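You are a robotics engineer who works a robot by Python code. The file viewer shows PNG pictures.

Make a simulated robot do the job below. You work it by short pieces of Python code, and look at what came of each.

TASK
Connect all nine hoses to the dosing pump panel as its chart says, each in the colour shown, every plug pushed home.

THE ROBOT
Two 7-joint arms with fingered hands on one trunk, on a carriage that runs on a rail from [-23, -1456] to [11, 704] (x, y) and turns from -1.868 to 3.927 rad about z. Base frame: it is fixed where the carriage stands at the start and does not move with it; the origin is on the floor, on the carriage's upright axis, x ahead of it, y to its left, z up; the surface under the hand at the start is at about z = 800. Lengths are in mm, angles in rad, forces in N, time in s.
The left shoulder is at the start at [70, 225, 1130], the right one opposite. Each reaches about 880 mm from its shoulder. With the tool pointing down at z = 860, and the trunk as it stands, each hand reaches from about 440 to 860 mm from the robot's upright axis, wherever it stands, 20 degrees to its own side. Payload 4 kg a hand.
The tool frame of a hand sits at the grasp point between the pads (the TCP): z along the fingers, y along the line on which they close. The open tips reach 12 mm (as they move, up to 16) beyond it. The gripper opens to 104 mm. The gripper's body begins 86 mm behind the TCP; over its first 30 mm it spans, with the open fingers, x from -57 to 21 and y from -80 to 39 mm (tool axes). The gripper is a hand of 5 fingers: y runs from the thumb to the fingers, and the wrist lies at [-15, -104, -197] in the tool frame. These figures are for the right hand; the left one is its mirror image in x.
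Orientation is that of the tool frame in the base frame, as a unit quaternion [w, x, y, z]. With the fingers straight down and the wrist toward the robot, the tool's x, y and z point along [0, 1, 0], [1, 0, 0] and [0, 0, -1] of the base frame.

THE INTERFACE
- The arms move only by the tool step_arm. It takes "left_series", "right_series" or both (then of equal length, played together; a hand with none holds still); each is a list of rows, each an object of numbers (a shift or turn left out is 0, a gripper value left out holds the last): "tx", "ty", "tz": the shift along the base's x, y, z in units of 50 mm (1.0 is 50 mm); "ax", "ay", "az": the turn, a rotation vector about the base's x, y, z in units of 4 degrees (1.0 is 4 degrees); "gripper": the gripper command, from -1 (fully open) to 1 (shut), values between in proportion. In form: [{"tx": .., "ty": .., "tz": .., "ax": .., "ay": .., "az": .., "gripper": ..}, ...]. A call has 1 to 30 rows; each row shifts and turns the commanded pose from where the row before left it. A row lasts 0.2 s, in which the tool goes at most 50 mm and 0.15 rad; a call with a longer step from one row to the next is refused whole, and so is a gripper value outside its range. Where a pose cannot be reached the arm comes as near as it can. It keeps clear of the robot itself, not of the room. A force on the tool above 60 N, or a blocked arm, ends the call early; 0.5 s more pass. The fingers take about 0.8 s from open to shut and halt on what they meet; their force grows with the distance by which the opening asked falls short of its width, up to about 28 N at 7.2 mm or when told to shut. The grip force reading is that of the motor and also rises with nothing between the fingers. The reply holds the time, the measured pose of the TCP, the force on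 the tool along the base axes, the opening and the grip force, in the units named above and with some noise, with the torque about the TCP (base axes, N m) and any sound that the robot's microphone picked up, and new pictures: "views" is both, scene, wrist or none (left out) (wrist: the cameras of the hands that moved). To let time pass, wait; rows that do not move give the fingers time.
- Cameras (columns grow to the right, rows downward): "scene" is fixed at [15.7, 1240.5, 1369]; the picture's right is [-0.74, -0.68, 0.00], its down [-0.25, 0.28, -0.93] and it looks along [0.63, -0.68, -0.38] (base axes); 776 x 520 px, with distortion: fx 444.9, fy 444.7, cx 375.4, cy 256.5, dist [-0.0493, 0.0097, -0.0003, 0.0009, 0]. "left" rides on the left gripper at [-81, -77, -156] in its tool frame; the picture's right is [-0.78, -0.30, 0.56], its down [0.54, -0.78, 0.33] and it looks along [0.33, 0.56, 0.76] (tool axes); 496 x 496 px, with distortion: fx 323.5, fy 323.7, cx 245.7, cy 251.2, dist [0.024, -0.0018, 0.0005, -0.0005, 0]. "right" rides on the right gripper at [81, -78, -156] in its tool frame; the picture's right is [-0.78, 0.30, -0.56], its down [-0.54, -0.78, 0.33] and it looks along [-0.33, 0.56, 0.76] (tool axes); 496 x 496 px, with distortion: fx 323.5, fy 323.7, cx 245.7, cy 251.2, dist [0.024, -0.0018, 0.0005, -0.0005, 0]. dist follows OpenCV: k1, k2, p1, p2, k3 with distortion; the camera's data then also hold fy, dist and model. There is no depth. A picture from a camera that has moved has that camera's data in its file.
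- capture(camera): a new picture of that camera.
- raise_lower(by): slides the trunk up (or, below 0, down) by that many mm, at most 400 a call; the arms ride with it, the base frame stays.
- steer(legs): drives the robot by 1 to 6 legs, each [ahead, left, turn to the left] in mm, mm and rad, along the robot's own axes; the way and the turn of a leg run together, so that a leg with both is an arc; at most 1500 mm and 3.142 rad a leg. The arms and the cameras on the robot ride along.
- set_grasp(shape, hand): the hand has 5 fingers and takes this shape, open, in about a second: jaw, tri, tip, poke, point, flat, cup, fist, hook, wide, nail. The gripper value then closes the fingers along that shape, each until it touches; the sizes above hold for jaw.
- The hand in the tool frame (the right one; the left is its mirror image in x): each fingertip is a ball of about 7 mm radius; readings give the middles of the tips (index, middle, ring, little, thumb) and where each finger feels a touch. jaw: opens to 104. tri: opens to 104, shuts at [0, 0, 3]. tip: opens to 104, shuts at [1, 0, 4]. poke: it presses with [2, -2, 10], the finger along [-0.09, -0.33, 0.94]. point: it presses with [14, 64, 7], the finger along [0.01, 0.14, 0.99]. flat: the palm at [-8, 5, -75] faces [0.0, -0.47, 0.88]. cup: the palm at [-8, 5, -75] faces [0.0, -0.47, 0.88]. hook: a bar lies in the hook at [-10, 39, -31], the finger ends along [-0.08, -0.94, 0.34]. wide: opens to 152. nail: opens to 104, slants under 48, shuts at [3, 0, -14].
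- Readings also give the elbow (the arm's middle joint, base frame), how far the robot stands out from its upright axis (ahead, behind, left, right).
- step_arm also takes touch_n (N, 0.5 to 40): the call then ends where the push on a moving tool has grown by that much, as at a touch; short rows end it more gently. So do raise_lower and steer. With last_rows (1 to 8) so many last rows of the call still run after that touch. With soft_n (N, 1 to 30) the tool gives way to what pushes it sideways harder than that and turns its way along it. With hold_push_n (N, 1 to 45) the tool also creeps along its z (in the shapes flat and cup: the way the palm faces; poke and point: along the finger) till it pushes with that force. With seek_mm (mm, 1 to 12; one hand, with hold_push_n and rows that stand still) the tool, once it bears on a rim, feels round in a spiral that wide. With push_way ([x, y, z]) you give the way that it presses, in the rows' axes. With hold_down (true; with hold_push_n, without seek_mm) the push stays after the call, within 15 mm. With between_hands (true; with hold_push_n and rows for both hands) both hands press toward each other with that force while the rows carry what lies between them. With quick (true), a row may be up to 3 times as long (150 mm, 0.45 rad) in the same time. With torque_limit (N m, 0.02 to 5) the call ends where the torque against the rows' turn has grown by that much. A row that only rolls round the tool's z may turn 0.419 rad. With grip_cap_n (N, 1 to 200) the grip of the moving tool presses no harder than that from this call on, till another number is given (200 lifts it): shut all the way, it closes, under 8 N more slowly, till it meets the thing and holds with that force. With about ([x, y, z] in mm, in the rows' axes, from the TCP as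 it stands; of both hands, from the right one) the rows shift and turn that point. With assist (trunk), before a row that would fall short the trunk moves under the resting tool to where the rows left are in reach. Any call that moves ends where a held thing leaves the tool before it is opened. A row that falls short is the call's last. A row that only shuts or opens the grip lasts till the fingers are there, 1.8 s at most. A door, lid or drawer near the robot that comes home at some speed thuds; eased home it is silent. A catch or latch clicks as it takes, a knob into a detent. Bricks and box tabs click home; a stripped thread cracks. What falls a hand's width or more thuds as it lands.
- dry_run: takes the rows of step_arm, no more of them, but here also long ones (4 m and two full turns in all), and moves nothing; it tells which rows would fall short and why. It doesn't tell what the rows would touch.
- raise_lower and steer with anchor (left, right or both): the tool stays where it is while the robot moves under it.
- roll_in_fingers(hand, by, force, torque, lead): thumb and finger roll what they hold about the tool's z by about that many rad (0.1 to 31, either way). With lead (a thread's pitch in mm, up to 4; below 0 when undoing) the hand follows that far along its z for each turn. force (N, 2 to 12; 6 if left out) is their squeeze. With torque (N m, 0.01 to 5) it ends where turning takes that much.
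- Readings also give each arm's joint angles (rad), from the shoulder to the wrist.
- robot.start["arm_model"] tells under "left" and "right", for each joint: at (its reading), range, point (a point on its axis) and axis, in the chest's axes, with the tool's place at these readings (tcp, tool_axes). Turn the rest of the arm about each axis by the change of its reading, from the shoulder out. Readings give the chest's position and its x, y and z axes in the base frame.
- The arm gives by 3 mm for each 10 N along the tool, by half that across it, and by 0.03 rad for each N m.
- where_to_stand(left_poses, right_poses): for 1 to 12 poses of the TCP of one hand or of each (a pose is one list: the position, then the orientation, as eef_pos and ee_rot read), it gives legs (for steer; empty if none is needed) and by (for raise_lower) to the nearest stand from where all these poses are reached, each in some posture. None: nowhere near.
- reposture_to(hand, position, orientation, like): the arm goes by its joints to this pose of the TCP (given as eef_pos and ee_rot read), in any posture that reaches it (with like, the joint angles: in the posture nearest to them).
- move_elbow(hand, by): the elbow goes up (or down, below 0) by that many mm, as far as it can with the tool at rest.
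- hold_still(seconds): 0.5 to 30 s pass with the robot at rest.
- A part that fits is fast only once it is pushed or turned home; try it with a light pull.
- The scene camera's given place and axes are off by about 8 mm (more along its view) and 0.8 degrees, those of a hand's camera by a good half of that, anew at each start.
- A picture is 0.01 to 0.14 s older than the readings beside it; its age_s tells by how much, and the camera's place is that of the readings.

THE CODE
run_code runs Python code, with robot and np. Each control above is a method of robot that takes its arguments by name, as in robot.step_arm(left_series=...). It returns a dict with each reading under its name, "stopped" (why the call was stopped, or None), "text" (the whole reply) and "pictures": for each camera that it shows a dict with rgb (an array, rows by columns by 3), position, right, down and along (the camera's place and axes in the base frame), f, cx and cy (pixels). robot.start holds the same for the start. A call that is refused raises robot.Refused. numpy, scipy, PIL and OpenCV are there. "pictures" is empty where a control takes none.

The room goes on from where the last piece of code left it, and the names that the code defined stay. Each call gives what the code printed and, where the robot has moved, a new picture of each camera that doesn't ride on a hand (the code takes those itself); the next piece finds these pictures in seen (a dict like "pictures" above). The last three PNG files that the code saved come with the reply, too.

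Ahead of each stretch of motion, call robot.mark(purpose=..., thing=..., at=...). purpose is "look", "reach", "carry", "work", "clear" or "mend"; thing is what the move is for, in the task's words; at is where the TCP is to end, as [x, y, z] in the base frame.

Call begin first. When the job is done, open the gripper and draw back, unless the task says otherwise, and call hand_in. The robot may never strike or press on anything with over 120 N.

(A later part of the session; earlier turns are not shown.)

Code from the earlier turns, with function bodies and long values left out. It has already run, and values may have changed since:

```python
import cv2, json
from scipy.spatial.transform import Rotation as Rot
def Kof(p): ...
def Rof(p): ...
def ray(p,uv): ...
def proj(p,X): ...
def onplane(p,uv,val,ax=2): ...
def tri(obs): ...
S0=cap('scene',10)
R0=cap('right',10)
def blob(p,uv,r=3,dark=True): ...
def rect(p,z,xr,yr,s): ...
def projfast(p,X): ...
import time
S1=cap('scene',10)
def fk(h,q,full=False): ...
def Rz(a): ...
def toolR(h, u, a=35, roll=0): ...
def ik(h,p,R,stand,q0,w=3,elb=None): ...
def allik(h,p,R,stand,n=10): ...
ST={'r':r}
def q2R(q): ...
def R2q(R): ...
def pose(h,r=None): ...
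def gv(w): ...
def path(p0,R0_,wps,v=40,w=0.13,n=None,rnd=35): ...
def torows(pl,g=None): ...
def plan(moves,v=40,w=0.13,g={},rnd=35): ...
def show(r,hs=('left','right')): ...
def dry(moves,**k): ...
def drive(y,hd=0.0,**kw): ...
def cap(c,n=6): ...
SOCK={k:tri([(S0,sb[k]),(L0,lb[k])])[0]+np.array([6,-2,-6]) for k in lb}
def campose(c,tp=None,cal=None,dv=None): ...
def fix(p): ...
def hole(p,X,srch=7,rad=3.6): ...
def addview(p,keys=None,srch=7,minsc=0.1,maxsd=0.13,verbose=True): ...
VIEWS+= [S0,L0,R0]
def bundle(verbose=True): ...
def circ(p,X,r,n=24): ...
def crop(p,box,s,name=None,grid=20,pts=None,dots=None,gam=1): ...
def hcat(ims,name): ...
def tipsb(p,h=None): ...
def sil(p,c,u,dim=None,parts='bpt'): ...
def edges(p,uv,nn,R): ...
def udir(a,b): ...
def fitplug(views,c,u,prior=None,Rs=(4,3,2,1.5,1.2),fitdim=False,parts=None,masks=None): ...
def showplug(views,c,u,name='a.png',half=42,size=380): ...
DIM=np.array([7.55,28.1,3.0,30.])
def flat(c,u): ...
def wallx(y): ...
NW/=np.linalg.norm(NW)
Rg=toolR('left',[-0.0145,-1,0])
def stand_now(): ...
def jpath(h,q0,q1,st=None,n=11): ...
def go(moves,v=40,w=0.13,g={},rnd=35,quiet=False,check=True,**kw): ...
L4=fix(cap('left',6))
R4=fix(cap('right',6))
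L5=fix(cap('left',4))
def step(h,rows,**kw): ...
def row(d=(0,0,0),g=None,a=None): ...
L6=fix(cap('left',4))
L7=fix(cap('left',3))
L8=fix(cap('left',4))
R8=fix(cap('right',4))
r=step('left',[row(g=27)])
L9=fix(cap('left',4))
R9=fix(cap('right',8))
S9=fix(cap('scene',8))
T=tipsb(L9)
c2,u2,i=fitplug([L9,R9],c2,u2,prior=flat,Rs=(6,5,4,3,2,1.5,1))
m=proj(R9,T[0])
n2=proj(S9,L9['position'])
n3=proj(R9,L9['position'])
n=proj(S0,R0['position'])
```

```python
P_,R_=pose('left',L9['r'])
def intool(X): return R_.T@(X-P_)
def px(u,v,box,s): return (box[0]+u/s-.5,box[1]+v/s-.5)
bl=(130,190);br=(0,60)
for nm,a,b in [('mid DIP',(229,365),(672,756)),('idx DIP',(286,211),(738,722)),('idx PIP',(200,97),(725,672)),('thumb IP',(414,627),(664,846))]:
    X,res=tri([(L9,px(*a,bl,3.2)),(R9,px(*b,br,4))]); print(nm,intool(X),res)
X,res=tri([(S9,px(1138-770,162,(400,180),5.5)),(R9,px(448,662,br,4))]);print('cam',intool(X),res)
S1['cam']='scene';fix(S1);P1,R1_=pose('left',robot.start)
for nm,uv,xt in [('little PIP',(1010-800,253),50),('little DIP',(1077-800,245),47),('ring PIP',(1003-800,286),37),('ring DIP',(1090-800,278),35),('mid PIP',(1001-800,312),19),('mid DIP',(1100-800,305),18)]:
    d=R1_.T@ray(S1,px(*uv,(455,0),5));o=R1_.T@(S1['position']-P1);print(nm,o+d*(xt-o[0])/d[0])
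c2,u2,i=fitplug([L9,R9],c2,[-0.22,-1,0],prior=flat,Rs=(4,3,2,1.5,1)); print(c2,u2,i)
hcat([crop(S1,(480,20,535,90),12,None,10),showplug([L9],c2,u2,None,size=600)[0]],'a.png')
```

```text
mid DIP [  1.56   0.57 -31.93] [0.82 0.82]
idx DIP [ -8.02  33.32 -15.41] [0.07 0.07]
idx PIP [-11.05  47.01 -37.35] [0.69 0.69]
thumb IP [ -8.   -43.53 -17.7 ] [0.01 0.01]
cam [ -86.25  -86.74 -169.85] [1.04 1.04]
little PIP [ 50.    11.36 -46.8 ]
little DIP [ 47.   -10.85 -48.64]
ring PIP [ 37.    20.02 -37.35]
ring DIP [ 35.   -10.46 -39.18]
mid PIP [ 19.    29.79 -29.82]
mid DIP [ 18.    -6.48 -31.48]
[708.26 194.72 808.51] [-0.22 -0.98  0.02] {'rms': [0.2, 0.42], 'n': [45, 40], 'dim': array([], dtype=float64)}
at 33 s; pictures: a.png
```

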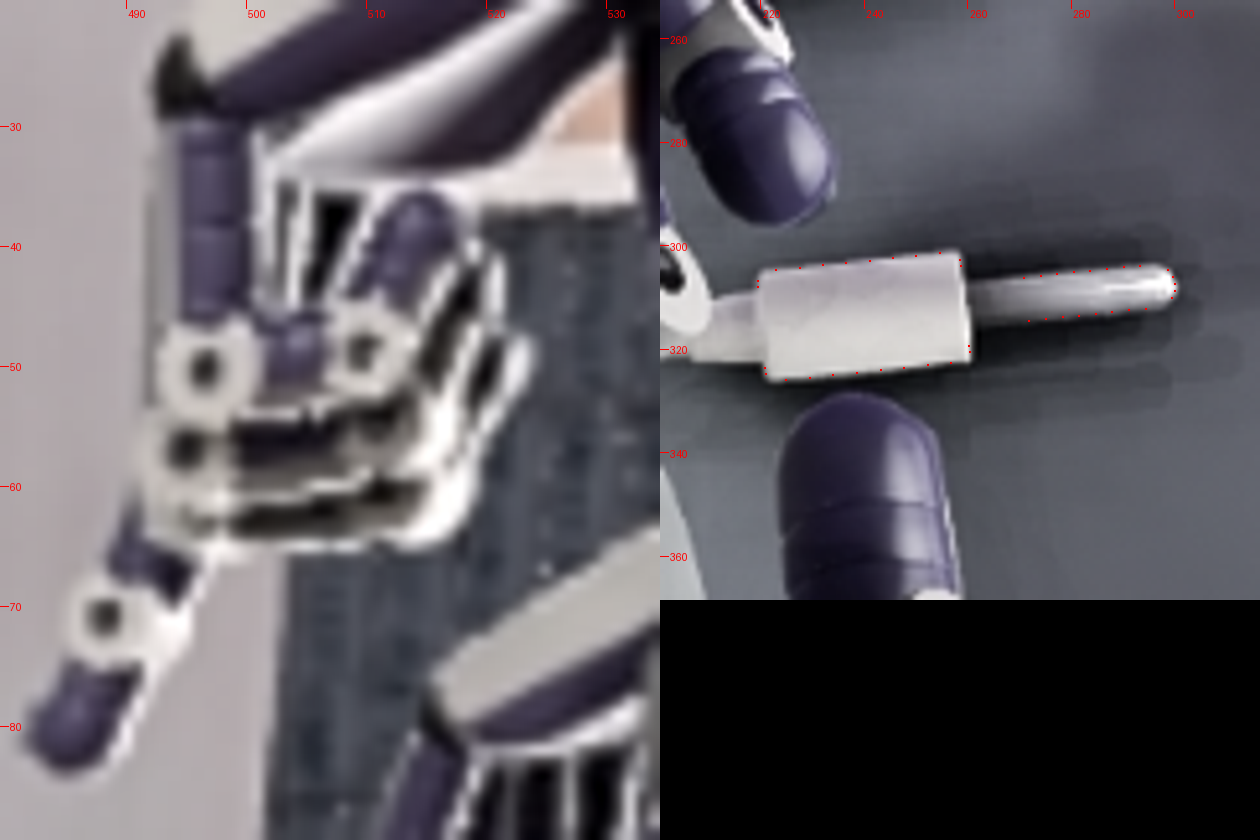

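```python
NP={'left':np.array([-2.3,-0.7,-15.5]),'right':np.array([2.3,-0.7,-15.5])}
Rg=toolR('left',[-0.17,-1,0],25); pin=c2-18*u2; pin[2]=809
Pg=pin-Rg@NP['left']; print(Pg)
r=go({'left':[(Pg+[-2,0,20],Rg)]},v=20)
P_,R_=pose('left'); d=Pg-P_
r=step('left',[row((d[0],d[1],-7)),row((0,0,-5)),row((0,0,-4)),row((0,0,-2)),row((0,0,-2)),row((0,0,-2)),row((0,0,-2))],touch_n=3); show(r,['left']); print(r['left_fingertips'])
L10=fix(cap('left',4));R10=fix(cap('right',6)); T=tipsb(L10); print(T)
m=proj(R10,T[0])
hcat([crop(L10,(130,190,330,400),3.2,None,20,None,np.r_[sil(L10,c2,u2)[0],circ(L10,T[0],7),circ(L10,T[4],7)]),crop(R10,(m[0]-50,m[1]-40,m[0]+40,m[1]+50),6)],'a.png')
```

```text
[712.11 207.77 793.98]
left [711.  207.4 814.9] F [ 0.2 -0.2 -0.4] w 26.8 gf 0.0 q [ 1.06  0.16 -1.25  0.92  1.   -0.67  0.71] elb [ 372.  515. 1038.]
  | left joints allow a turn about the tool's z of: [0.175, -1.047]
  err [ 0.89 -0.37  0.92] 0.17
STOPPED: stopped in row 7 (left hand): the force on the tool changed by as much as was asked; the commanded pose now lies on the row's line, as far along as the tool got
left [710.3 208.6 795.7] F [ 0.1 -0.5  1. ] w 26.8 gf 0.1 q [ 1.04  0.13 -1.24  0.85  1.02 -0.63  0.66] elb [ 369.  506. 1032.]
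  | left_touch: [-, [12.0, 2.6, -24.0], -, -, -]
  | left joints allow a turn about the tool's z of: [0.175, -1.047]
  | stopped in row 7 (left hand): the force on the tool changed by as much as was asked; the commanded pose now lies on the row's line, as far along as the tool got
[[-2.4, 19.2, -14.0], [8.9, -4.3, -47.0], [24.1, -7.4, -54.7], [35.9, -8.0, -62.1], [-1.8, -20.4, -14.7]]
[[729.82 209.08 809.45]
 [710.66 236.93 834.48]
 [710.47 254.24 835.01]
 [712.21 267.96 836.71]
 [690.93 216.58 809.72]]
at 36 s; pictures: scene, a.png
```

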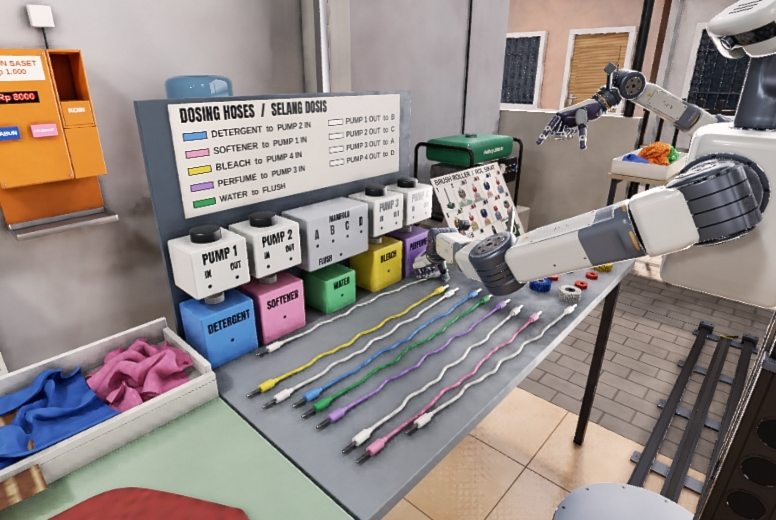

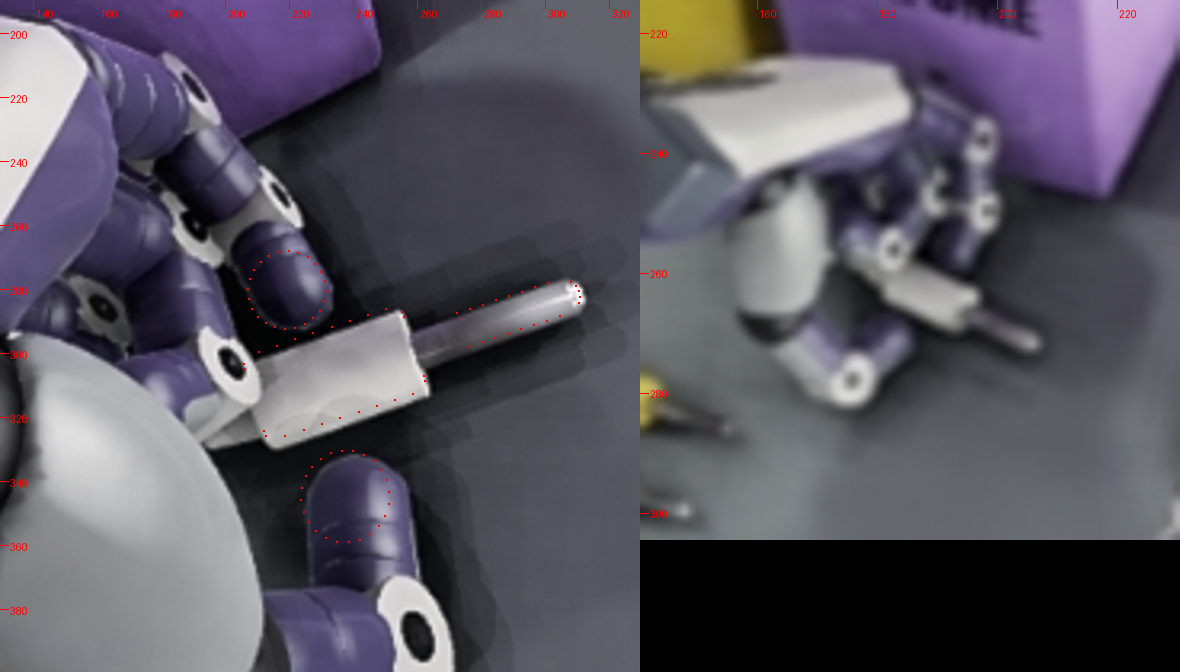

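```python
r=step('left',[row(g=0),row(g=0)],grip_cap_n=5,hold_push_n=3,push_way=[0,0,-1]); show(r,['left']); print(r['left_fingertips'])
L11=fix(cap('left',3)); print(tipsb(L11)[[0,4]])
robot.mark(purpose="carry",thing="white hose, right plug to B",at=[758,565,996])
r=step('left',[row((0,0,8)),row((-2,0,8)),row((-4,2,8)),row((-4,3,8)),row((-4,3,8))]); show(r,['left']); print(r['left_fingertips'])
L12=fix(cap('left',4));R12=fix(cap('right',6)); T=tipsb(L12); print(T[[0,4]])
m=proj(R12,T[0])
hcat([crop(L11,(160,230,340,400),3.2,None,20),crop(L12,(160,230,340,400),3.2,None,20),crop(R12,(m[0]-40,m[1]-40,m[0]+40,m[1]+50),5.3)],'a.png')
```

```text
left [710.5 207.7 793.7] F [ 0.7  1.  -1. ] w 12.2 gf 3.0 q [ 1.03  0.13 -1.24  0.85  1.01 -0.63  0.66] elb [ 371.  504. 1032.]
  | left_touch: [[-3.0, 5.9, -14.2], -, -, -, [-2.9, -8.1, -14.8]]
  | left joints allow a turn about the tool's z of: [0.175, -1.047]
[[-2.8, 12.4, -14.7], [9.1, -4.1, -54.0], [25.4, -6.3, -60.7], [36.2, -6.7, -66.9], [-2.6, -14.9, -15.8]]
[[723.35 209.25 808.2 ]
 [696.55 214.5  809.11]]
left [698.4 215.8 834. ] F [-0.3 -0.7  0. ] w 11.0 gf 3.0 q [ 1.05  0.23 -1.23  1.06  0.94 -0.74  0.79] elb [ 371.  540. 1040.]
  | left_touch: [[-3.2, 6.0, -15.1], -, -, -, [-3.4, -8.8, -14.0]]
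  | left joints allow a turn about the tool's z of: [0.349, -1.396]
[[-2.6, 11.2, -13.3], [9.1, -4.1, -54.0], [24.7, -5.4, -61.8], [37.1, -6.1, -66.7], [-2.8, -14.6, -15.1]]
[[709.94 217.14 847.2 ]
 [684.59 222.05 848.81]]
at 40 s; pictures: scene, a.png
```

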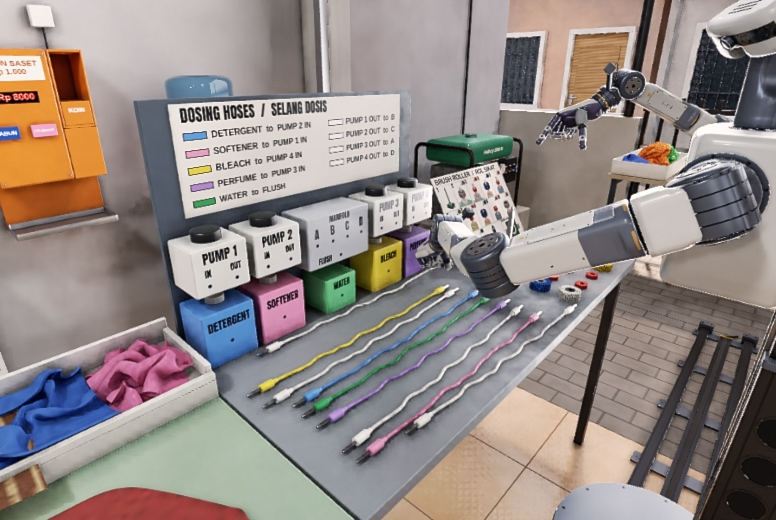

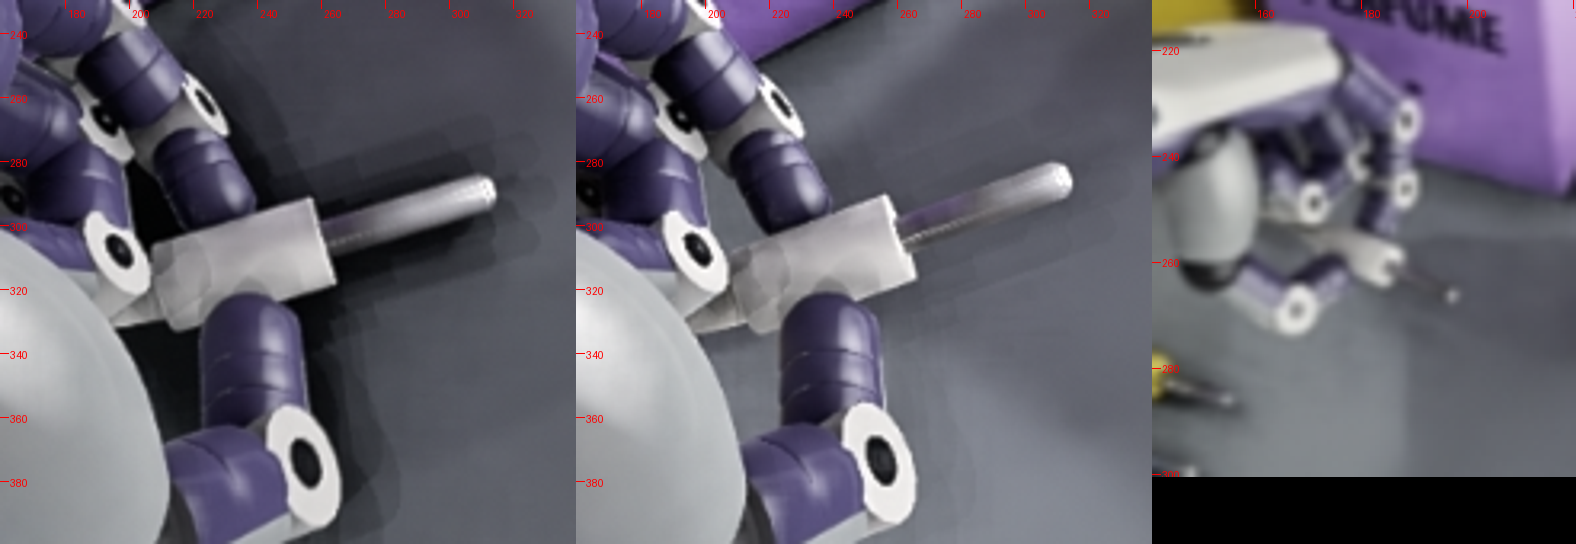

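```python
def handmask(h):
    # drop outline points hidden by or next to the two fingertips
    def m(p,A,uv):
        T=tipsb(p,h); P_,R_=pose(h,p['r']); sg=1 if h=='right' else -1
        segs=[(T[0],T[0]+R_@np.array([0,16,-1.]),7.5),(T[4],T[4]+R_@np.array([0,-24,-1.]),9),(P_+R_@np.array([-10*sg,0,-36.]),P_+R_@np.array([-10*sg,28,-34.]),11)]
        ok=np.ones(len(A))
        for a,b,rad in segs:
            for t in np.linspace(0,1,5):
                C=a+(b-a)*t; D=A-p['position']; L=np.linalg.norm(D,axis=1); D=D/L[:,None]; s=D@(C-p['position'])
                dist=np.linalg.norm(C-p['position']-D*s[:,None],axis=1)
                ok*=~((dist<rad+1.5)&(s<L+rad+3))
        return ok
    return m
def inhand(h,views,u0=None,c0=None,parts=None,Rs=(5,4,3,2,1.5,1),name='a.png'):
    p=views[0];T=tipsb(p,h);mid=(T[0]+T[4])/2;P_,R_=pose(h,p['r'])
    c0=mid+18*u0 if c0 is None else c0
    c,u,i=fitplug(views,c0,u0,prior=lambda c,u:np.cross(mid-c,u)/1.5,Rs=Rs,masks=handmask(h),parts=parts)
    ut=R_.T@u; s=(c-mid)@u
    print('tip',c+30*u,'u',u,'pitch %.1f yaw %.1f'%(np.degrees(np.arcsin(u[2])),np.degrees(np.arctan2(u[1],u[0]))),'| lean %.1f skew %.1f'%(np.degrees(np.arctan2(ut[2],abs(ut[0]))),np.degrees(np.arcsin(ut[1]))),'grip at %.1f'%s,'off',R_.T@(c-s*u-mid),i['rms'],i['n'])
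    if name: showplug(views,c,u,name,size=420)
    return c,u
P_,R_=pose('left')
c,u=inhand('left',[L12,R12],R_@np.array([-np.cos(.25),0,np.sin(.25)]))
```

```text
tip [689.34 172.53 844.95] u [-0.13 -0.99 -0.04] pitch -2.4 yaw -97.6 | lean 27.4 skew 2.1 grip at 17.8 off [ 0.44 -1.64  0.97] [0.8, 0.5] [30, 19]
at 40 s; pictures: a.png
```

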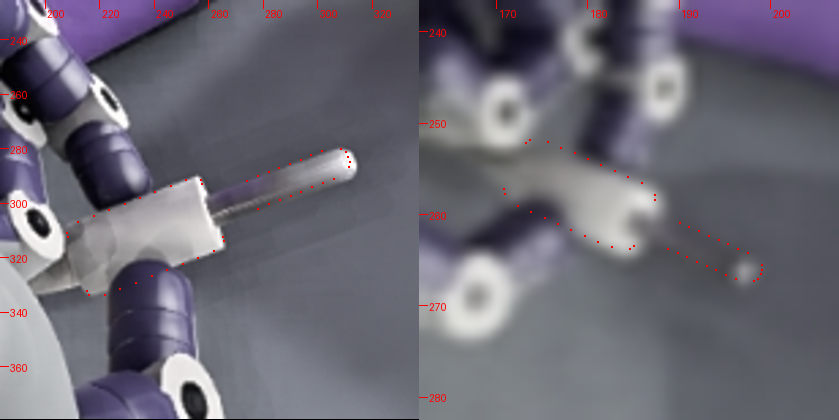

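```python
X,res=tri([(L12,(309.3,285.7)),(R12,(197.0,266.0))]); T=tipsb(L12); mid=(T[0]+T[4])/2; print(X,res,np.linalg.norm(X-mid))
u0=(X-mid)/np.linalg.norm(X-mid); print(u0)
S12=fix(cap('scene',8))
c,u=inhand('left',[L12,R12],u0,X-27*u0,Rs=(2,1.5,1,1),name=None)
showplug([L12,R12,S12],c,u,size=480);
```

```text
[687.11 175.28 848.84] [0.07 0.07] 45.47817145461997
[-0.22 -0.97  0.02]
tip [686.15 172.96 849.84] u [-0.2  -0.98  0.05] pitch 2.6 yaw -101.4 | lean 22.4 skew -1.7 grip at 17.9 off [ 0.17 -1.67  0.28] [0.29, 0.42] [30, 20]
at 40 s; pictures: a.png
```

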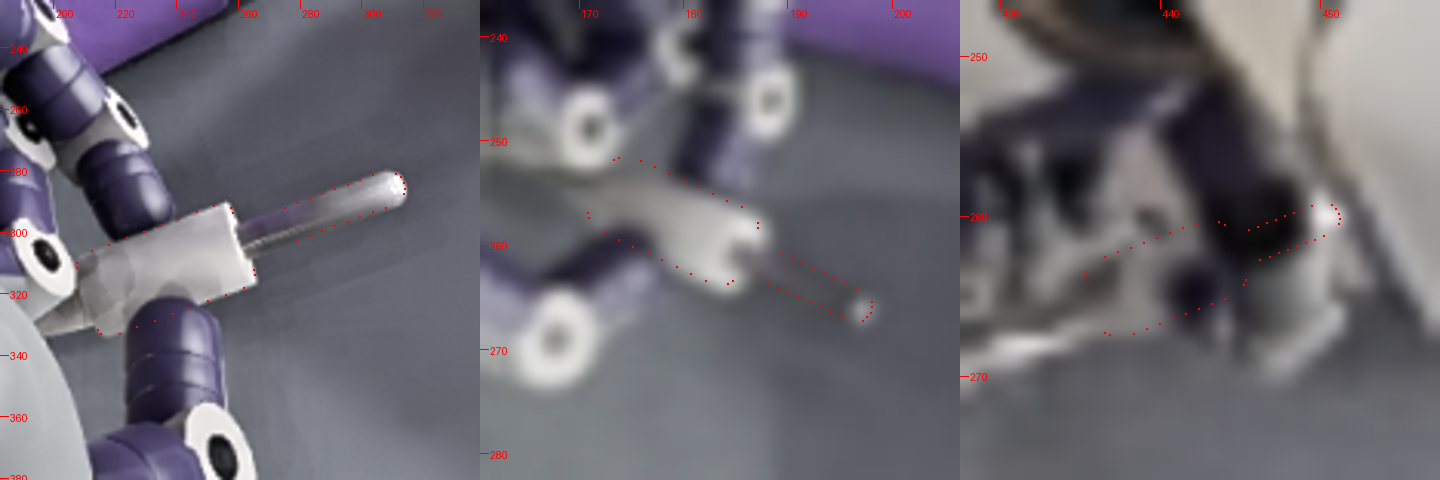

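```python
r=step('left',[row((-2,2,3),g=0),row((-2,2,3),g=0),row((-2,2,3),g=0)],grip_cap_n=15); show(r,['left']); print(r['left_fingertips'])
def carried(h,c,u,r0):
    P0,R0_=pose(h,r0);P1,R1_=pose(h); D=R1_@R0_.T; return P1+D@(c-P0),D@u
c,u=carried('left',c,u,L12['r'])
L13=fix(cap('left',4));R13=fix(cap('right',6))
c,u=inhand('left',[L13,R13],u,c,Rs=(3,2,1.5,1,1))
```

```text
left [692.1 221.5 842.9] F [ 0.3 -0.2 -0.7] w 9.8 gf 6.5 q [ 1.05  0.27 -1.22  1.13  0.93 -0.76  0.82] elb [ 369.  550. 1039.]
  | left_touch: [[-2.6, 5.7, -13.9], -, -, -, [-2.4, -9.0, -13.0]]
  | left joints allow a turn about the tool's z of: [1.047, -1.396]
[[-2.6, 11.2, -13.3], [9.2, -3.5, -57.9], [25.7, -3.2, -65.1], [37.3, -5.6, -70.4], [-2.8, -14.2, -15.9]]
tip [678.77 179.23 860.4 ] u [-0.23 -0.97  0.09] pitch 5.4 yaw -103.2 | lean 19.7 skew -3.3 grip at 17.9 off [ 0.54 -1.6   1.25] [0.23, 0.31] [28, 30]
at 41 s; pictures: scene, a.png
```

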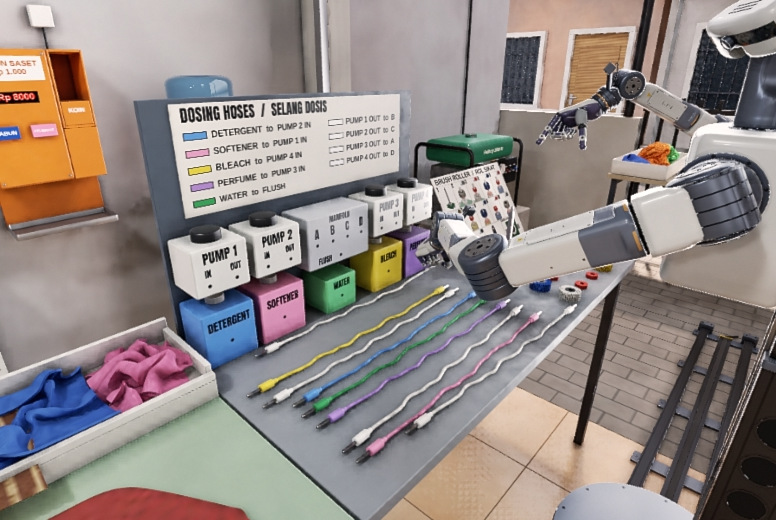

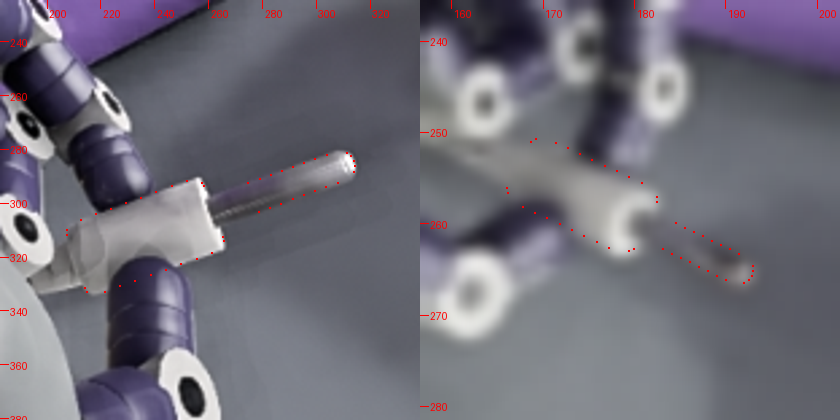

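```python
HOLD={}
def sethold(h,c,u,r=None):
    P_,R_=pose(h,r); HOLD[h]=(R_.T@(c+30*u-P_),R_.T@u)
def held(h,r=None):
    P_,R_=pose(h,r); t,ut=HOLD[h]; u=R_@ut; return P_+R_@t-30*u,u
def align(a,b):
    v=np.cross(a,b); s=np.linalg.norm(v); return Rot.from_rotvec(v/s*np.arctan2(s,a@b)).as_matrix() if s>1e-9 else np.eye(3)
def inspose(h,sock,gap,roll,u=None):
    u=NW if u is None else u
    t,ut=HOLD[h]; a=np.degrees(np.arctan2(ut[2],abs(ut[0]))); R=toolR(h,u,a,roll); R=align(R@ut,u)@R
    return SOCK[sock]-gap*u-R@t,R
sethold('left',c,u,L13['r'])
Pt,Rt=inspose('left','A',35,5); print(Pt)
Rm=toolR('left',[0.5,-1,0],22,0);Rm2=toolR('left',[1,-0.3,0],22,5)
robot.mark(purpose="carry",thing="white hose, plug to manifold A",at=Pt.round().tolist())
r=go({'left':[([665,330,925],Rm),([665,530,985],Rm2),(Pt,Rt)]},v=35,w=0.12)
L14=fix(cap('left',4));R14=fix(cap('right',6));S14=fix(cap('scene',8))
c,u=held('left')
addview(L14,srch=7)
hcat([crop(L14,(0,0,496,496),1.6,None,50,proj(L14,np.array(list(SOCK.values()))),sil(L14,c,u)[0]),crop(S14,(270,190,390,330),5.6,None,20,None,sil(S14,c,u)[0])],'a.png')
```

```text
[696.62 616.64 982.3 ]
left [695.9 616.1 978.6] F [-0.1  0.3  0. ] w 8.5 gf 7.0 q [ 1.15  0.62 -0.93  1.31  0.46 -1.85  2.08] elb [ 343.  662. 1096.]
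  | left_touch: [[-2.7, 6.3, -13.5], -, -, -, [-3.5, -8.0, -13.9]]
  | left joints allow a turn about the tool's z of: [1.92, -1.222]
  err [-0.72 -0.54 -3.7 ] 0.32
left {}
at 45 s; pictures: scene, a.png
```

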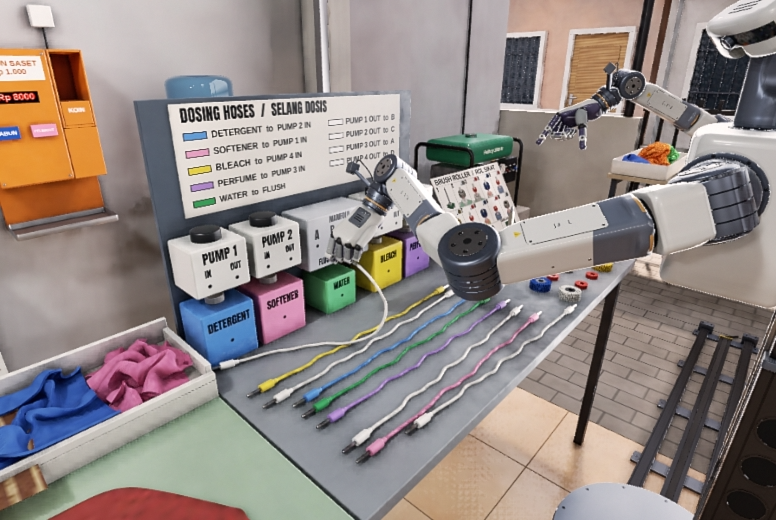

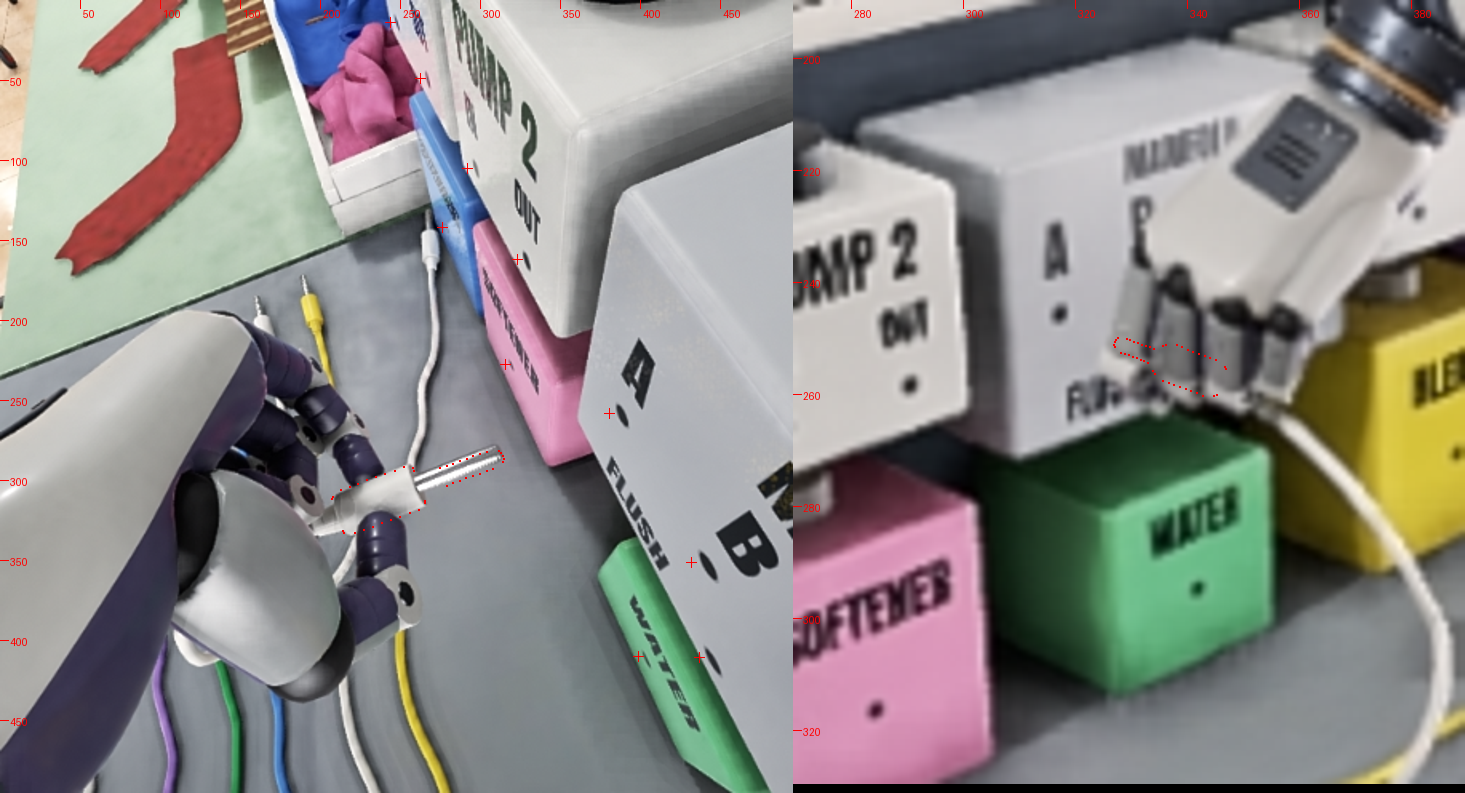

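```python
def holeimg(p,k,uv=None,R=7):
    # dark blob nearest to uv (image space), for close and slanting views
    uv=proj(p,SOCK[k]) if uv is None else np.array(uv,float)
    t=np.linspace(0,2*np.pi,24,endpoint=False); E=projfast(p,SOCK[k]+3.4*np.c_[0*t,np.cos(t),np.sin(t)]); E=E-E.mean(0); C=2*E.T@E/len(t)+np.eye(2)*0.8; Ci=np.linalg.inv(C)
    g=p['f32'].max(2); n=int(np.sqrt(np.linalg.eigvalsh(C).max())*1.9+2); H,W=g.shape
    if not(n<uv[0]<W-n-1 and n<uv[1]<H-n-1): return None
    yy,xx=np.mgrid[-n:n+1,-n:n+1]; D=np.sqrt(Ci[0,0]*xx**2+2*Ci[0,1]*xx*yy+Ci[1,1]*yy**2)
    k1=(D<.85).astype(np.float32);k1/=k1.sum();k2=((D>1.3)&(D<1.9)).astype(np.float32);k2/=k2.sum()
    g=g.astype(np.float32);a=cv2.filter2D(g,-1,k1);b=cv2.filter2D(g,-1,k2);sd=np.sqrt(np.maximum(cv2.filter2D(g*g,-1,k2)-b*b,0))/(b+1);sc=(b-a)/(b+1)
    Y,X=np.mgrid[:H,:W]; s2=np.where(np.hypot(X-uv[0],Y-uv[1])<R,sc-sd,-9); i,j=np.unravel_index(s2.argmax(),s2.shape)
    if sc[i,j]<0.2 or sd[i,j]>0.13: return None
    c=np.array([j,i],float)
    for it in range(3):
        dx=X-c[0];dy=Y-c[1];D=np.sqrt(Ci[0,0]*dx**2+2*Ci[0,1]*dx*dy+Ci[1,1]*dy**2); bg=np.median(g[(D>1.3)&(D<1.9)])
        w=np.clip(np.minimum(bg-g,0.8*(bg-a[i,j]))-0.08*bg,0,None)*(D<1.45); c=np.array([(w*X).sum(),(w*Y).sum()])/w.sum()
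    return c
L14['ob']={}
for k,uv in {'A':(622,415),'B':(709,566),'FL':(712,660),'P2O':(527,261),'P2I':(475,168)}.items():
    h=holeimg(L14,k,np.array(uv)/1.6-.5,4); print(k,h)
    if h is not None: L14['ob'][k]=h
VIEWS.append(L14); bundle()
```

```text
A [388.76 259.58]
B [442.59 353.79]
FL [445.53 413.31]
P2O [329.   162.73]
P2I [297.32 105.04]
cost 24.87621621059246 164 {'left': array([-3.46,  2.87,  1.3 , -0.84, -7.27, -3.07]), 'right': array([-4.41,  2.15,  0.85, -0.61,  0.72,  4.38]), 'scene': array([ 2.42,  1.06, -4.28, -0.19,  1.42, -0.49])} {'x': np.float64(779.0952086360533), 'k': np.float64(0.014725888775428828)} sd cal [2.64 1.43 2.31 1.82 2.26 1.87 0.57 0.6  0.89 1.37 1.11 1.31 1.04 1.1  0.96 1.6  1.55 1.54] sd sock [0.48 0.55 0.91]
[('scene', 18, np.float64(0.04), 'P4I', np.float64(0.1)), ('left', 16, np.float64(0.04), 'SOF', np.float64(0.09)), ('right', 3, np.float64(0.02), 'PER', np.float64(0.05)), ('left', 15, np.float64(0.03), 'P3I', np.float64(0.07)), ('right', 10, np.float64(0.04), 'P4O', np.float64(0.07)), ('left', 10, np.float64(0.04), 'PER', np.float64(0.07)), ('right', 11, np.float64(0.04), 'WAT', np.float64(0.07)), ('left', 5, np.float64(0.04), 'P3I', np.float64(0.07)), ('left', 5, np.float64(0.03), 'B', np.float64(0.06))]
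{'A': [780.1, 613.7, 995.6], 'B': [779.4, 565.7, 995.6], 'C': [778.6, 517.6, 995.6], 'D': [777.9, 469.7, 995.6], 'FL': [779.0, 541.7, 953.4], 'P3I': [776.8, 391.6, 986.6], 'P3O': [775.9, 331.7, 986.5], 'P4I': [774.7, 256.6, 986.5], 'P4O': [773.9, 196.6, 986.5], 'DET': [783.7, 857.2, 850.2], 'SOF': [781.6, 722.1, 850.2], 'WAT': [779.1, 541.8, 840.0], 'BLE': [776.4, 361.6, 850.2], 'PER': [774.5, 226.5, 850.2], 'P1I': [784.1, 887.2, 986.5], 'P1O': [783.3, 827.1, 986.5], 'P2I': [782.1, 751.7, 986.5], 'P2O': [781.3, 691.8, 986.5]}
at 45 s; pictures: none, as the robot has not moved
```

```python
for p in (L12,R12,L13,R13,L14,R14,S14): fix(p)
for a,b in ((L12,R12),(L13,R13)):
    c,u=held('left',a['r'])
    c_,u_=inhand('left',[a,b],u,c,Rs=(3,2,1.5,1,1),name=None)
    c_,u_=inhand('left',[a],u,c,Rs=(3,2,1.5,1,1),name=None)
c,u=held('left')
c,u=inhand('left',[L14],u,c,Rs=(3,2,1.5,1,1),name=None)
print(SOCK['A'],ST['r']['left_fingertips'])
crop(L14,(190,255,330,350),10,'a.png',10,None,sil(L14,c,u)[0])
```

```text
tip [686.07 174.56 856.46] u [-0.25 -0.95  0.18] pitch 10.2 yaw -104.6 | lean 14.7 skew -4.9 grip at 17.2 off [-0.06  0.55 -0.04] [0.42, 0.34] [29, 17]
tip [688.39 173.02 850.83] u [-0.2  -0.98  0.06] pitch 3.3 yaw -101.7 | lean 21.7 skew -2.0 grip at 17.5 off [-0.05  0.72 -0.07] [0.28] [30]
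tip [681.36 179.08 860.58] u [-0.22 -0.97  0.09] pitch 5.0 yaw -102.8 | lean 20.0 skew -2.9 grip at 17.5 off [0.26 0.67 0.82] [0.25, 0.32] [29, 31]
tip [682.05 178.66 859.02] u [-0.2  -0.98  0.04] pitch 2.2 yaw -101.6 | lean 22.9 skew -1.7 grip at 17.7 off [0.02 0.39 0.07] [0.25] [29]
tip [739.46 613.56 992.17] u [ 1.   -0.03 -0.02] pitch -1.4 yaw -1.8 | lean 21.1 skew -4.5 grip at 15.9 off [ 0.1 -0.7  0.1] [0.7] [13]
[780.08 613.74 995.57] [[-2.6, 11.2, -13.3], [8.7, -1.7, -59.2], [25.7, -3.2, -65.1], [37.3, -5.6, -70.4], [-2.8, -14.2, -15.9]]
at 45 s; pictures: a.png
```

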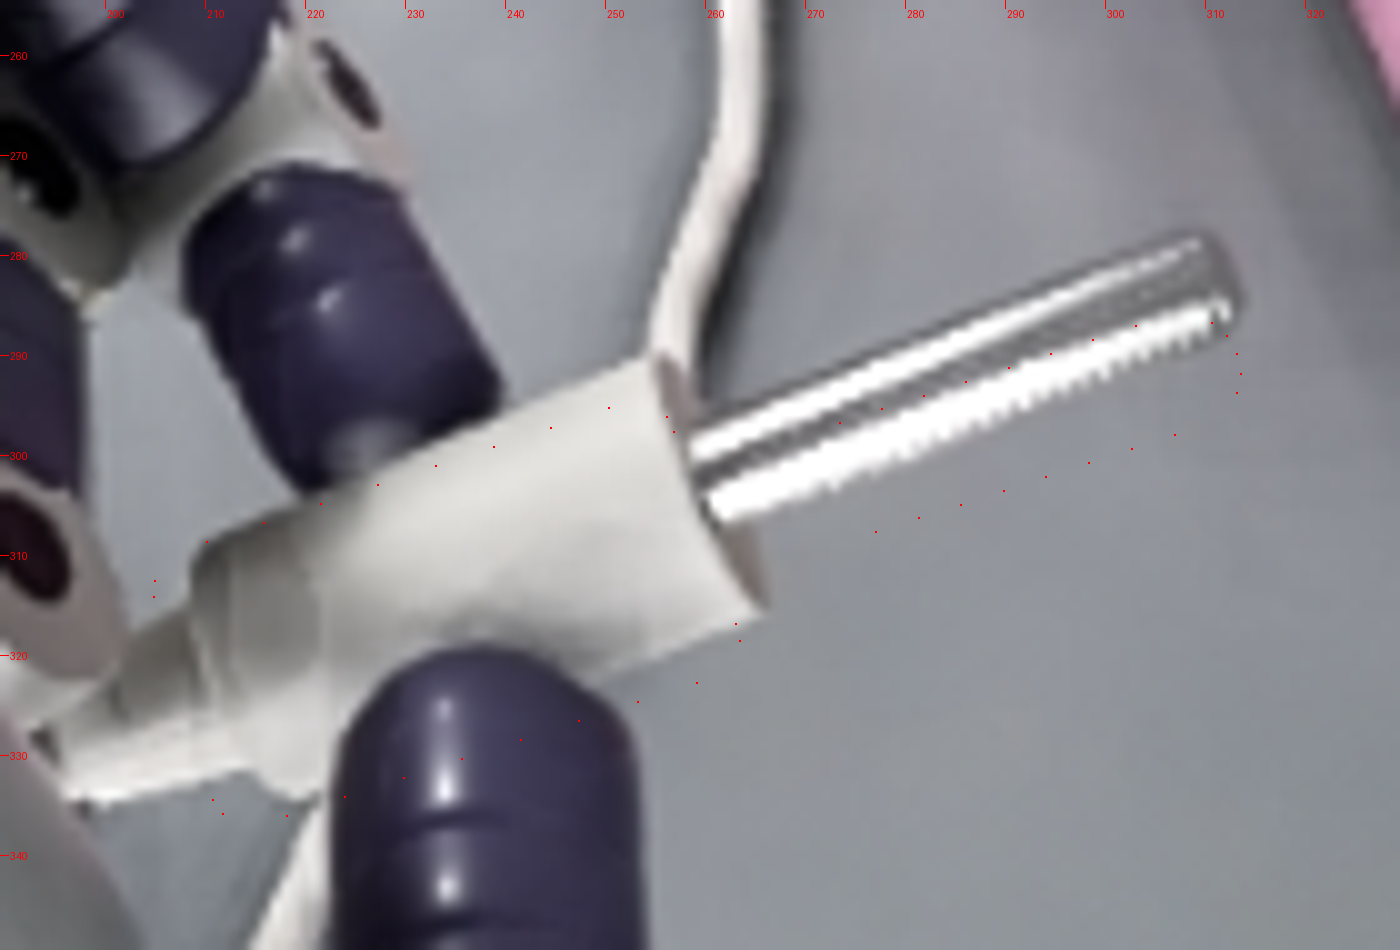

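```python
def sil(p,c,u,dim=None,parts='bpt'):
    rb,Lb,rp,Lp=DIM if dim is None else dim
    d=c-p['position'];n=np.cross(u,d);n/=np.linalg.norm(n);m=np.cross(n,u)
    D=abs(d@m); A=[];N=[]; th0=lambda r:np.arcsin(min(r/D,.9))
    def side(s0,s1,r,k):
        th=th0(r); s=np.linspace(s0,s1,k)[:,None]
        for sg in (1,-1):
            o=sg*n*np.cos(th)-m*np.sin(th); A.append(c+s*u+r*o);N.append(np.tile(o,(k,1)))
    def arc(s,r,sgm,ph,nu):
        ph=np.array(ph)[:,None]; o=sgm*m*np.cos(ph)+n*np.sin(ph); A.append(c+s*u+r*o); N.append(np.tile(nu*u,(len(ph),1)))
    close=np.linalg.norm(d)<260 or 'c' in parts
    if 'b' in parts:
        side(-Lb+2,-1.5,rb,10)
        if close:
            arc(0,rb,-1,[-1.1,-.9,-.7,-.5,-.25,0,.25,.5,.7,.9,1.1],1)
            if 'F' in parts: arc(0,rb,1,[-1.15,-.95,-.75,-.6,.6,.75,.95,1.15],1)
            arc(-Lb,rb,-1,[-1.1,-.9,.9,1.1],-1)
        else:
            for s,sg in ((0,1),(-Lb,-1)):
                far=np.sign((c+s*u-p['position'])@u*sg); arc(s,rb-.3,-far,[-1.05,-.85,.85,1.05],sg)
    if 'p' in parts: side(4 if close else 9,Lp-3,rp,10 if close else 8)
    if 't' in parts:
        f=1.9; t=c+(Lp-f)*u; dd=t-p['position'];dd/=np.linalg.norm(dd); e=np.cross(dd,n);e*=np.sign(e@u); mm=m*np.sign(m@e) if abs(m@e)>1e-9 else m
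        for ph in (-.9,-.45,0,.45,.9):
            o=e*np.cos(ph)+n*np.sin(ph); w=o-(o@u)*u; w=w/max(np.linalg.norm(w),.25); A.append((t+(rp-f)*w+f*o)[None]);N.append(o[None])
    A=np.concatenate(A);N=np.concatenate(N);uv=projfast(p,A);nn=projfast(p,A+.2*N)-uv;nn/=np.linalg.norm(nn,axis=1)[:,None]
    return uv,nn,A
def grads(p):
    if 'gx' not in p:
        from scipy.ndimage import gaussian_filter
        I=np.sqrt(p['f32']+20)*22
        p['gx']=np.stack([gaussian_filter(I[...,k],.7,order=(0,1)) for k in range(3)],-1).astype(np.float32);p['gy']=np.stack([gaussian_filter(I[...,k],.7,order=(1,0)) for k in range(3)],-1).astype(np.float32)
    return p['gx'],p['gy']
def score(p,c,u,mask=None,parts='bpt'):
    uv,nn,A=sil(p,c,u,None,parts); gx,gy=grads(p); U=uv.astype(np.float32)
    a=cv2.remap(gx,U[None,:,0],U[None,:,1],cv2.INTER_LINEAR)[0];b=cv2.remap(gy,U[None,:,0],U[None,:,1],cv2.INTER_LINEAR)[0]
    gn=np.linalg.norm(a*nn[:,:1]+b*nn[:,1:],axis=1);gt=np.linalg.norm(a*nn[:,1:]-b*nn[:,:1],axis=1)
    s=np.log1p(np.clip(gn-gt,0,None)/6)
    return (s*(1 if mask is None else mask)).sum()
def ddir(h,a,k):
    a=np.radians(a);k=np.radians(k); return np.array([(1 if h=='right' else -1)*np.cos(a)*np.cos(k),np.sin(k),np.sin(a)*np.cos(k)])
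from scipy.optimize import minimize
def inhand(h,views,name='a.png',a0=20,s0=18,box=None,verbose=True):
    p=views[0];T=tipsb(p,h);mid=(T[0]+T[4])/2;P_,R_=pose(h,p['r'])
    def cu(x):
        u=R_@ddir(h,x[0],x[1]); e2=R_[:,1]; e3=np.cross(u,e2); e3*=np.sign(e3@R_[:,2]); return mid+x[2]*u+x[3]*e2+x[4]*e3,u
    c,u=cu([a0,-2,s0,.6,0]); mk=handmask(h)(p,sil(p,c,u)[2],None)
    cand=[]
    for k in np.arange(-14,10.1,1):
        for s in np.arange(s0-5,s0+5.1,.7):
            for oy in (-1.2,-.4,.4,1.2,2):
                x=[a0,k,s,oy,0]; cand.append((score(p,*cu(x),mk),x))
    cand.sort(key=lambda t:-t[0]); x0=np.array(cand[0][1],float); res=[]
    tip0=cu(x0)[0]+30*cu(x0)[1]; ry=tip0-p['position']; ry/=np.linalg.norm(ry)
    for dt in (-14,-10,-6,-2,2,6,10):
        u=tip0+dt*ry-(mid+x0[3]*R_[:,1]);L=np.linalg.norm(u);ut=R_.T@u/L
        x=np.array([np.degrees(np.arctan2(ut[2],abs(ut[0]))),np.degrees(np.arcsin(ut[1])),x0[2],x0[3],0])
        def f(x):
            c,u=cu(x); gam=(p['position']-c)@u/np.linalg.norm(p['position']-c)
            s=score(p,c,u,mk)
            if gam>0.06:
                m2=np.zeros(len(mk)+8);m2[31:39]=1; s+=score(p,c,u,m2,'bptF')*min(1,(gam-.06)/.04)*.7
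            for v in views[1:]: s+=score(v,c,u,v['mk'])
            return -s+.5*(((x[3]-.6)/.8)**2+(x[4]/.8)**2)*2
        for v in views[1:]: v['mk']=handmask(h)(v,sil(v,*cu(x))[2],None)
        o=minimize(f,x,method='Nelder-Mead',options=dict(initial_simplex=np.r_[x[None],x+np.diag([1.5,.6,.4,.3,.5])],xatol=.03,fatol=.03,maxfev=500)); res.append((o.fun,o.x))
    res.sort(key=lambda t:t[0]); x=res[0][1]; c,u=cu(x)
    if verbose:
        print('  alts',[(round(-f,1),round(float(y[0]),1)) for f,y in res])
        print('tip',c+30*u,'pitch %.1f yaw %.1f'%(np.degrees(np.arcsin(u[2])),np.degrees(np.arctan2(u[1],u[0]))),'| lean,skew,grip,oy,oz',x)
    if name:
        m=proj(p,c+2*u); gam=(p['position']-c)@u/np.linalg.norm(p['position']-c)
        ims=[crop(p,(m[0]-62,m[1]-42,m[0]+68,m[1]+42) if h=='left' else (m[0]-68,m[1]-42,m[0]+62,m[1]+42),6,None,20,None,sil(p,c,u,None,'bptF' if gam>.06 else 'bpt')[0])]
        hcat(ims+showplug(views[1:],c,u,None,size=500),name)
    return c,u
t0=time.time()
for vs in ([L12,R12],[L12],[L13,R13],[L13],[L14]): c,u=inhand('left',vs)
print(time.time()-t0)
```

```text
alts [(np.float64(118.7), 23.9), (np.float64(118.1), 19.5), (np.float64(117.0), 24.5), (np.float64(116.6), 24.6), (np.float64(106.4), 16.0), (np.float64(106.2), 15.6), (np.float64(98.0), 11.3)]
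tip [689.24 172.59 848.63] pitch 1.1 yaw -101.1 | lean,skew,grip,oy,oz [23.92 -1.38 17.7   1.14  0.27]
  alts [(np.float64(88.5), 19.3), (np.float64(83.9), 23.8), (np.float64(83.8), 23.6), (np.float64(83.8), 24.0), (np.float64(82.5), 16.3), (np.float64(82.4), 16.4), (np.float64(70.4), 8.0)]
tip [687.31 173.06 852.73] pitch 5.7 yaw -103.4 | lean,skew,grip,oy,oz [19.29 -3.7  17.88  1.12  0.02]
  alts [(np.float64(110.4), 19.2), (np.float64(108.7), 23.8), (np.float64(108.6), 22.8), (np.float64(108.4), 23.5), (np.float64(104.8), 19.3), (np.float64(97.6), 15.6), (np.float64(97.3), 16.0)]
tip [680.57 178.78 862.04] pitch 5.8 yaw -103.5 | lean,skew,grip,oy,oz [19.22 -3.63 18.14  0.55  0.12]
  alts [(np.float64(80.3), 19.3), (np.float64(78.5), 15.9), (np.float64(78.2), 23.9), (np.float64(78.1), 23.5), (np.float64(77.7), 23.7), (np.float64(67.5), 10.5), (np.float64(66.7), 8.4)]
tip [680.51 178.96 862.23] pitch 5.7 yaw -103.6 | lean,skew,grip,oy,oz [19.35 -3.74 18.    0.56 -0.2 ]
  alts [(np.float64(76.1), 18.9), (np.float64(74.4), 27.0), (np.float64(74.0), 31.2), (np.float64(73.8), 22.6), (np.float64(58.8), 15.1), (np.float64(57.3), 9.9), (np.float64(53.8), 6.6)]
tip [740.14 617.08 993.57] pitch 0.6 yaw 1.1 | lean,skew,grip,oy,oz [18.92 -1.71 16.55  0.45  0.22]
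24.25253987312317
at 45 s; pictures: a.png
```

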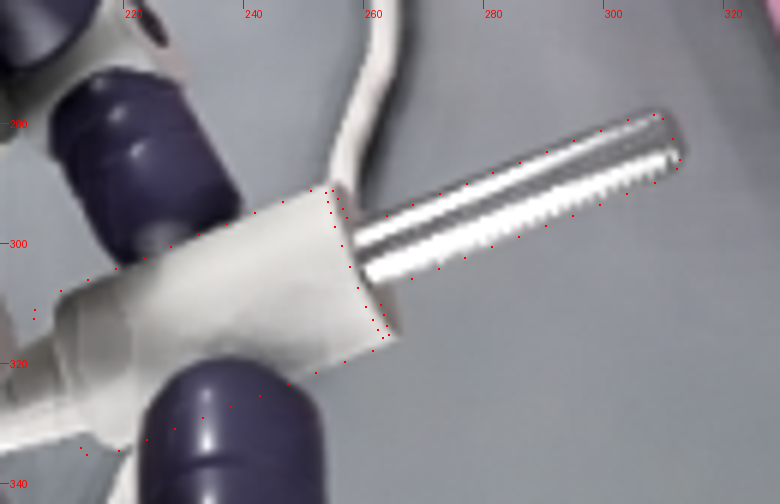

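```python
for p in (L4,L5,L6,L9,R9,R4): fix(p)
for vs,cc,uu in (([L6],[716.5,194.3,808.5],[-.15,-.99,0]),([L9],[711,194.7,808.5],[-.22,-.98,0]),([L4],[749.6,191.1,808.5],[-.01,-1,0])):
    c_,u_,i=fitplug(vs,np.array(cc),uu,prior=lambda c,u:[(c[2]-808.4)/.05,u[2]/.002],Rs=(2,1.5,1,1,.8),fitdim=True); print(c_,u_,i)
c_,u_,i=fitplug([L6],np.array([716.5,194.3,808.5]),[-.15,-.99,0],prior=lambda c,u:[(c[2]-808.4)/.05,u[2]/.002],Rs=(2,1.5,1,1,.8),fitdim=True)
crop(L6,(205,290,330,345),11,'a.png',10,None,sil(L6,c_,u_,i['dim'])[0])
```

```text
[716.84 194.5  808.4 ] [-0.15 -0.99  0.  ] {'rms': [0.17], 'n': [60], 'dim': array([ 7.59, 28.26,  3.08, 29.48])}
[710.98 195.   808.4 ] [-0.21 -0.98  0.  ] {'rms': [0.16], 'n': [59], 'dim': array([ 7.63, 28.16,  3.09, 29.34])}
[749.26 190.69 808.4 ] [-0.01 -1.    0.  ] {'rms': [0.19], 'n': [60], 'dim': array([ 7.55, 28.51,  3.04, 29.28])}
at 45 s; pictures: a.png
```

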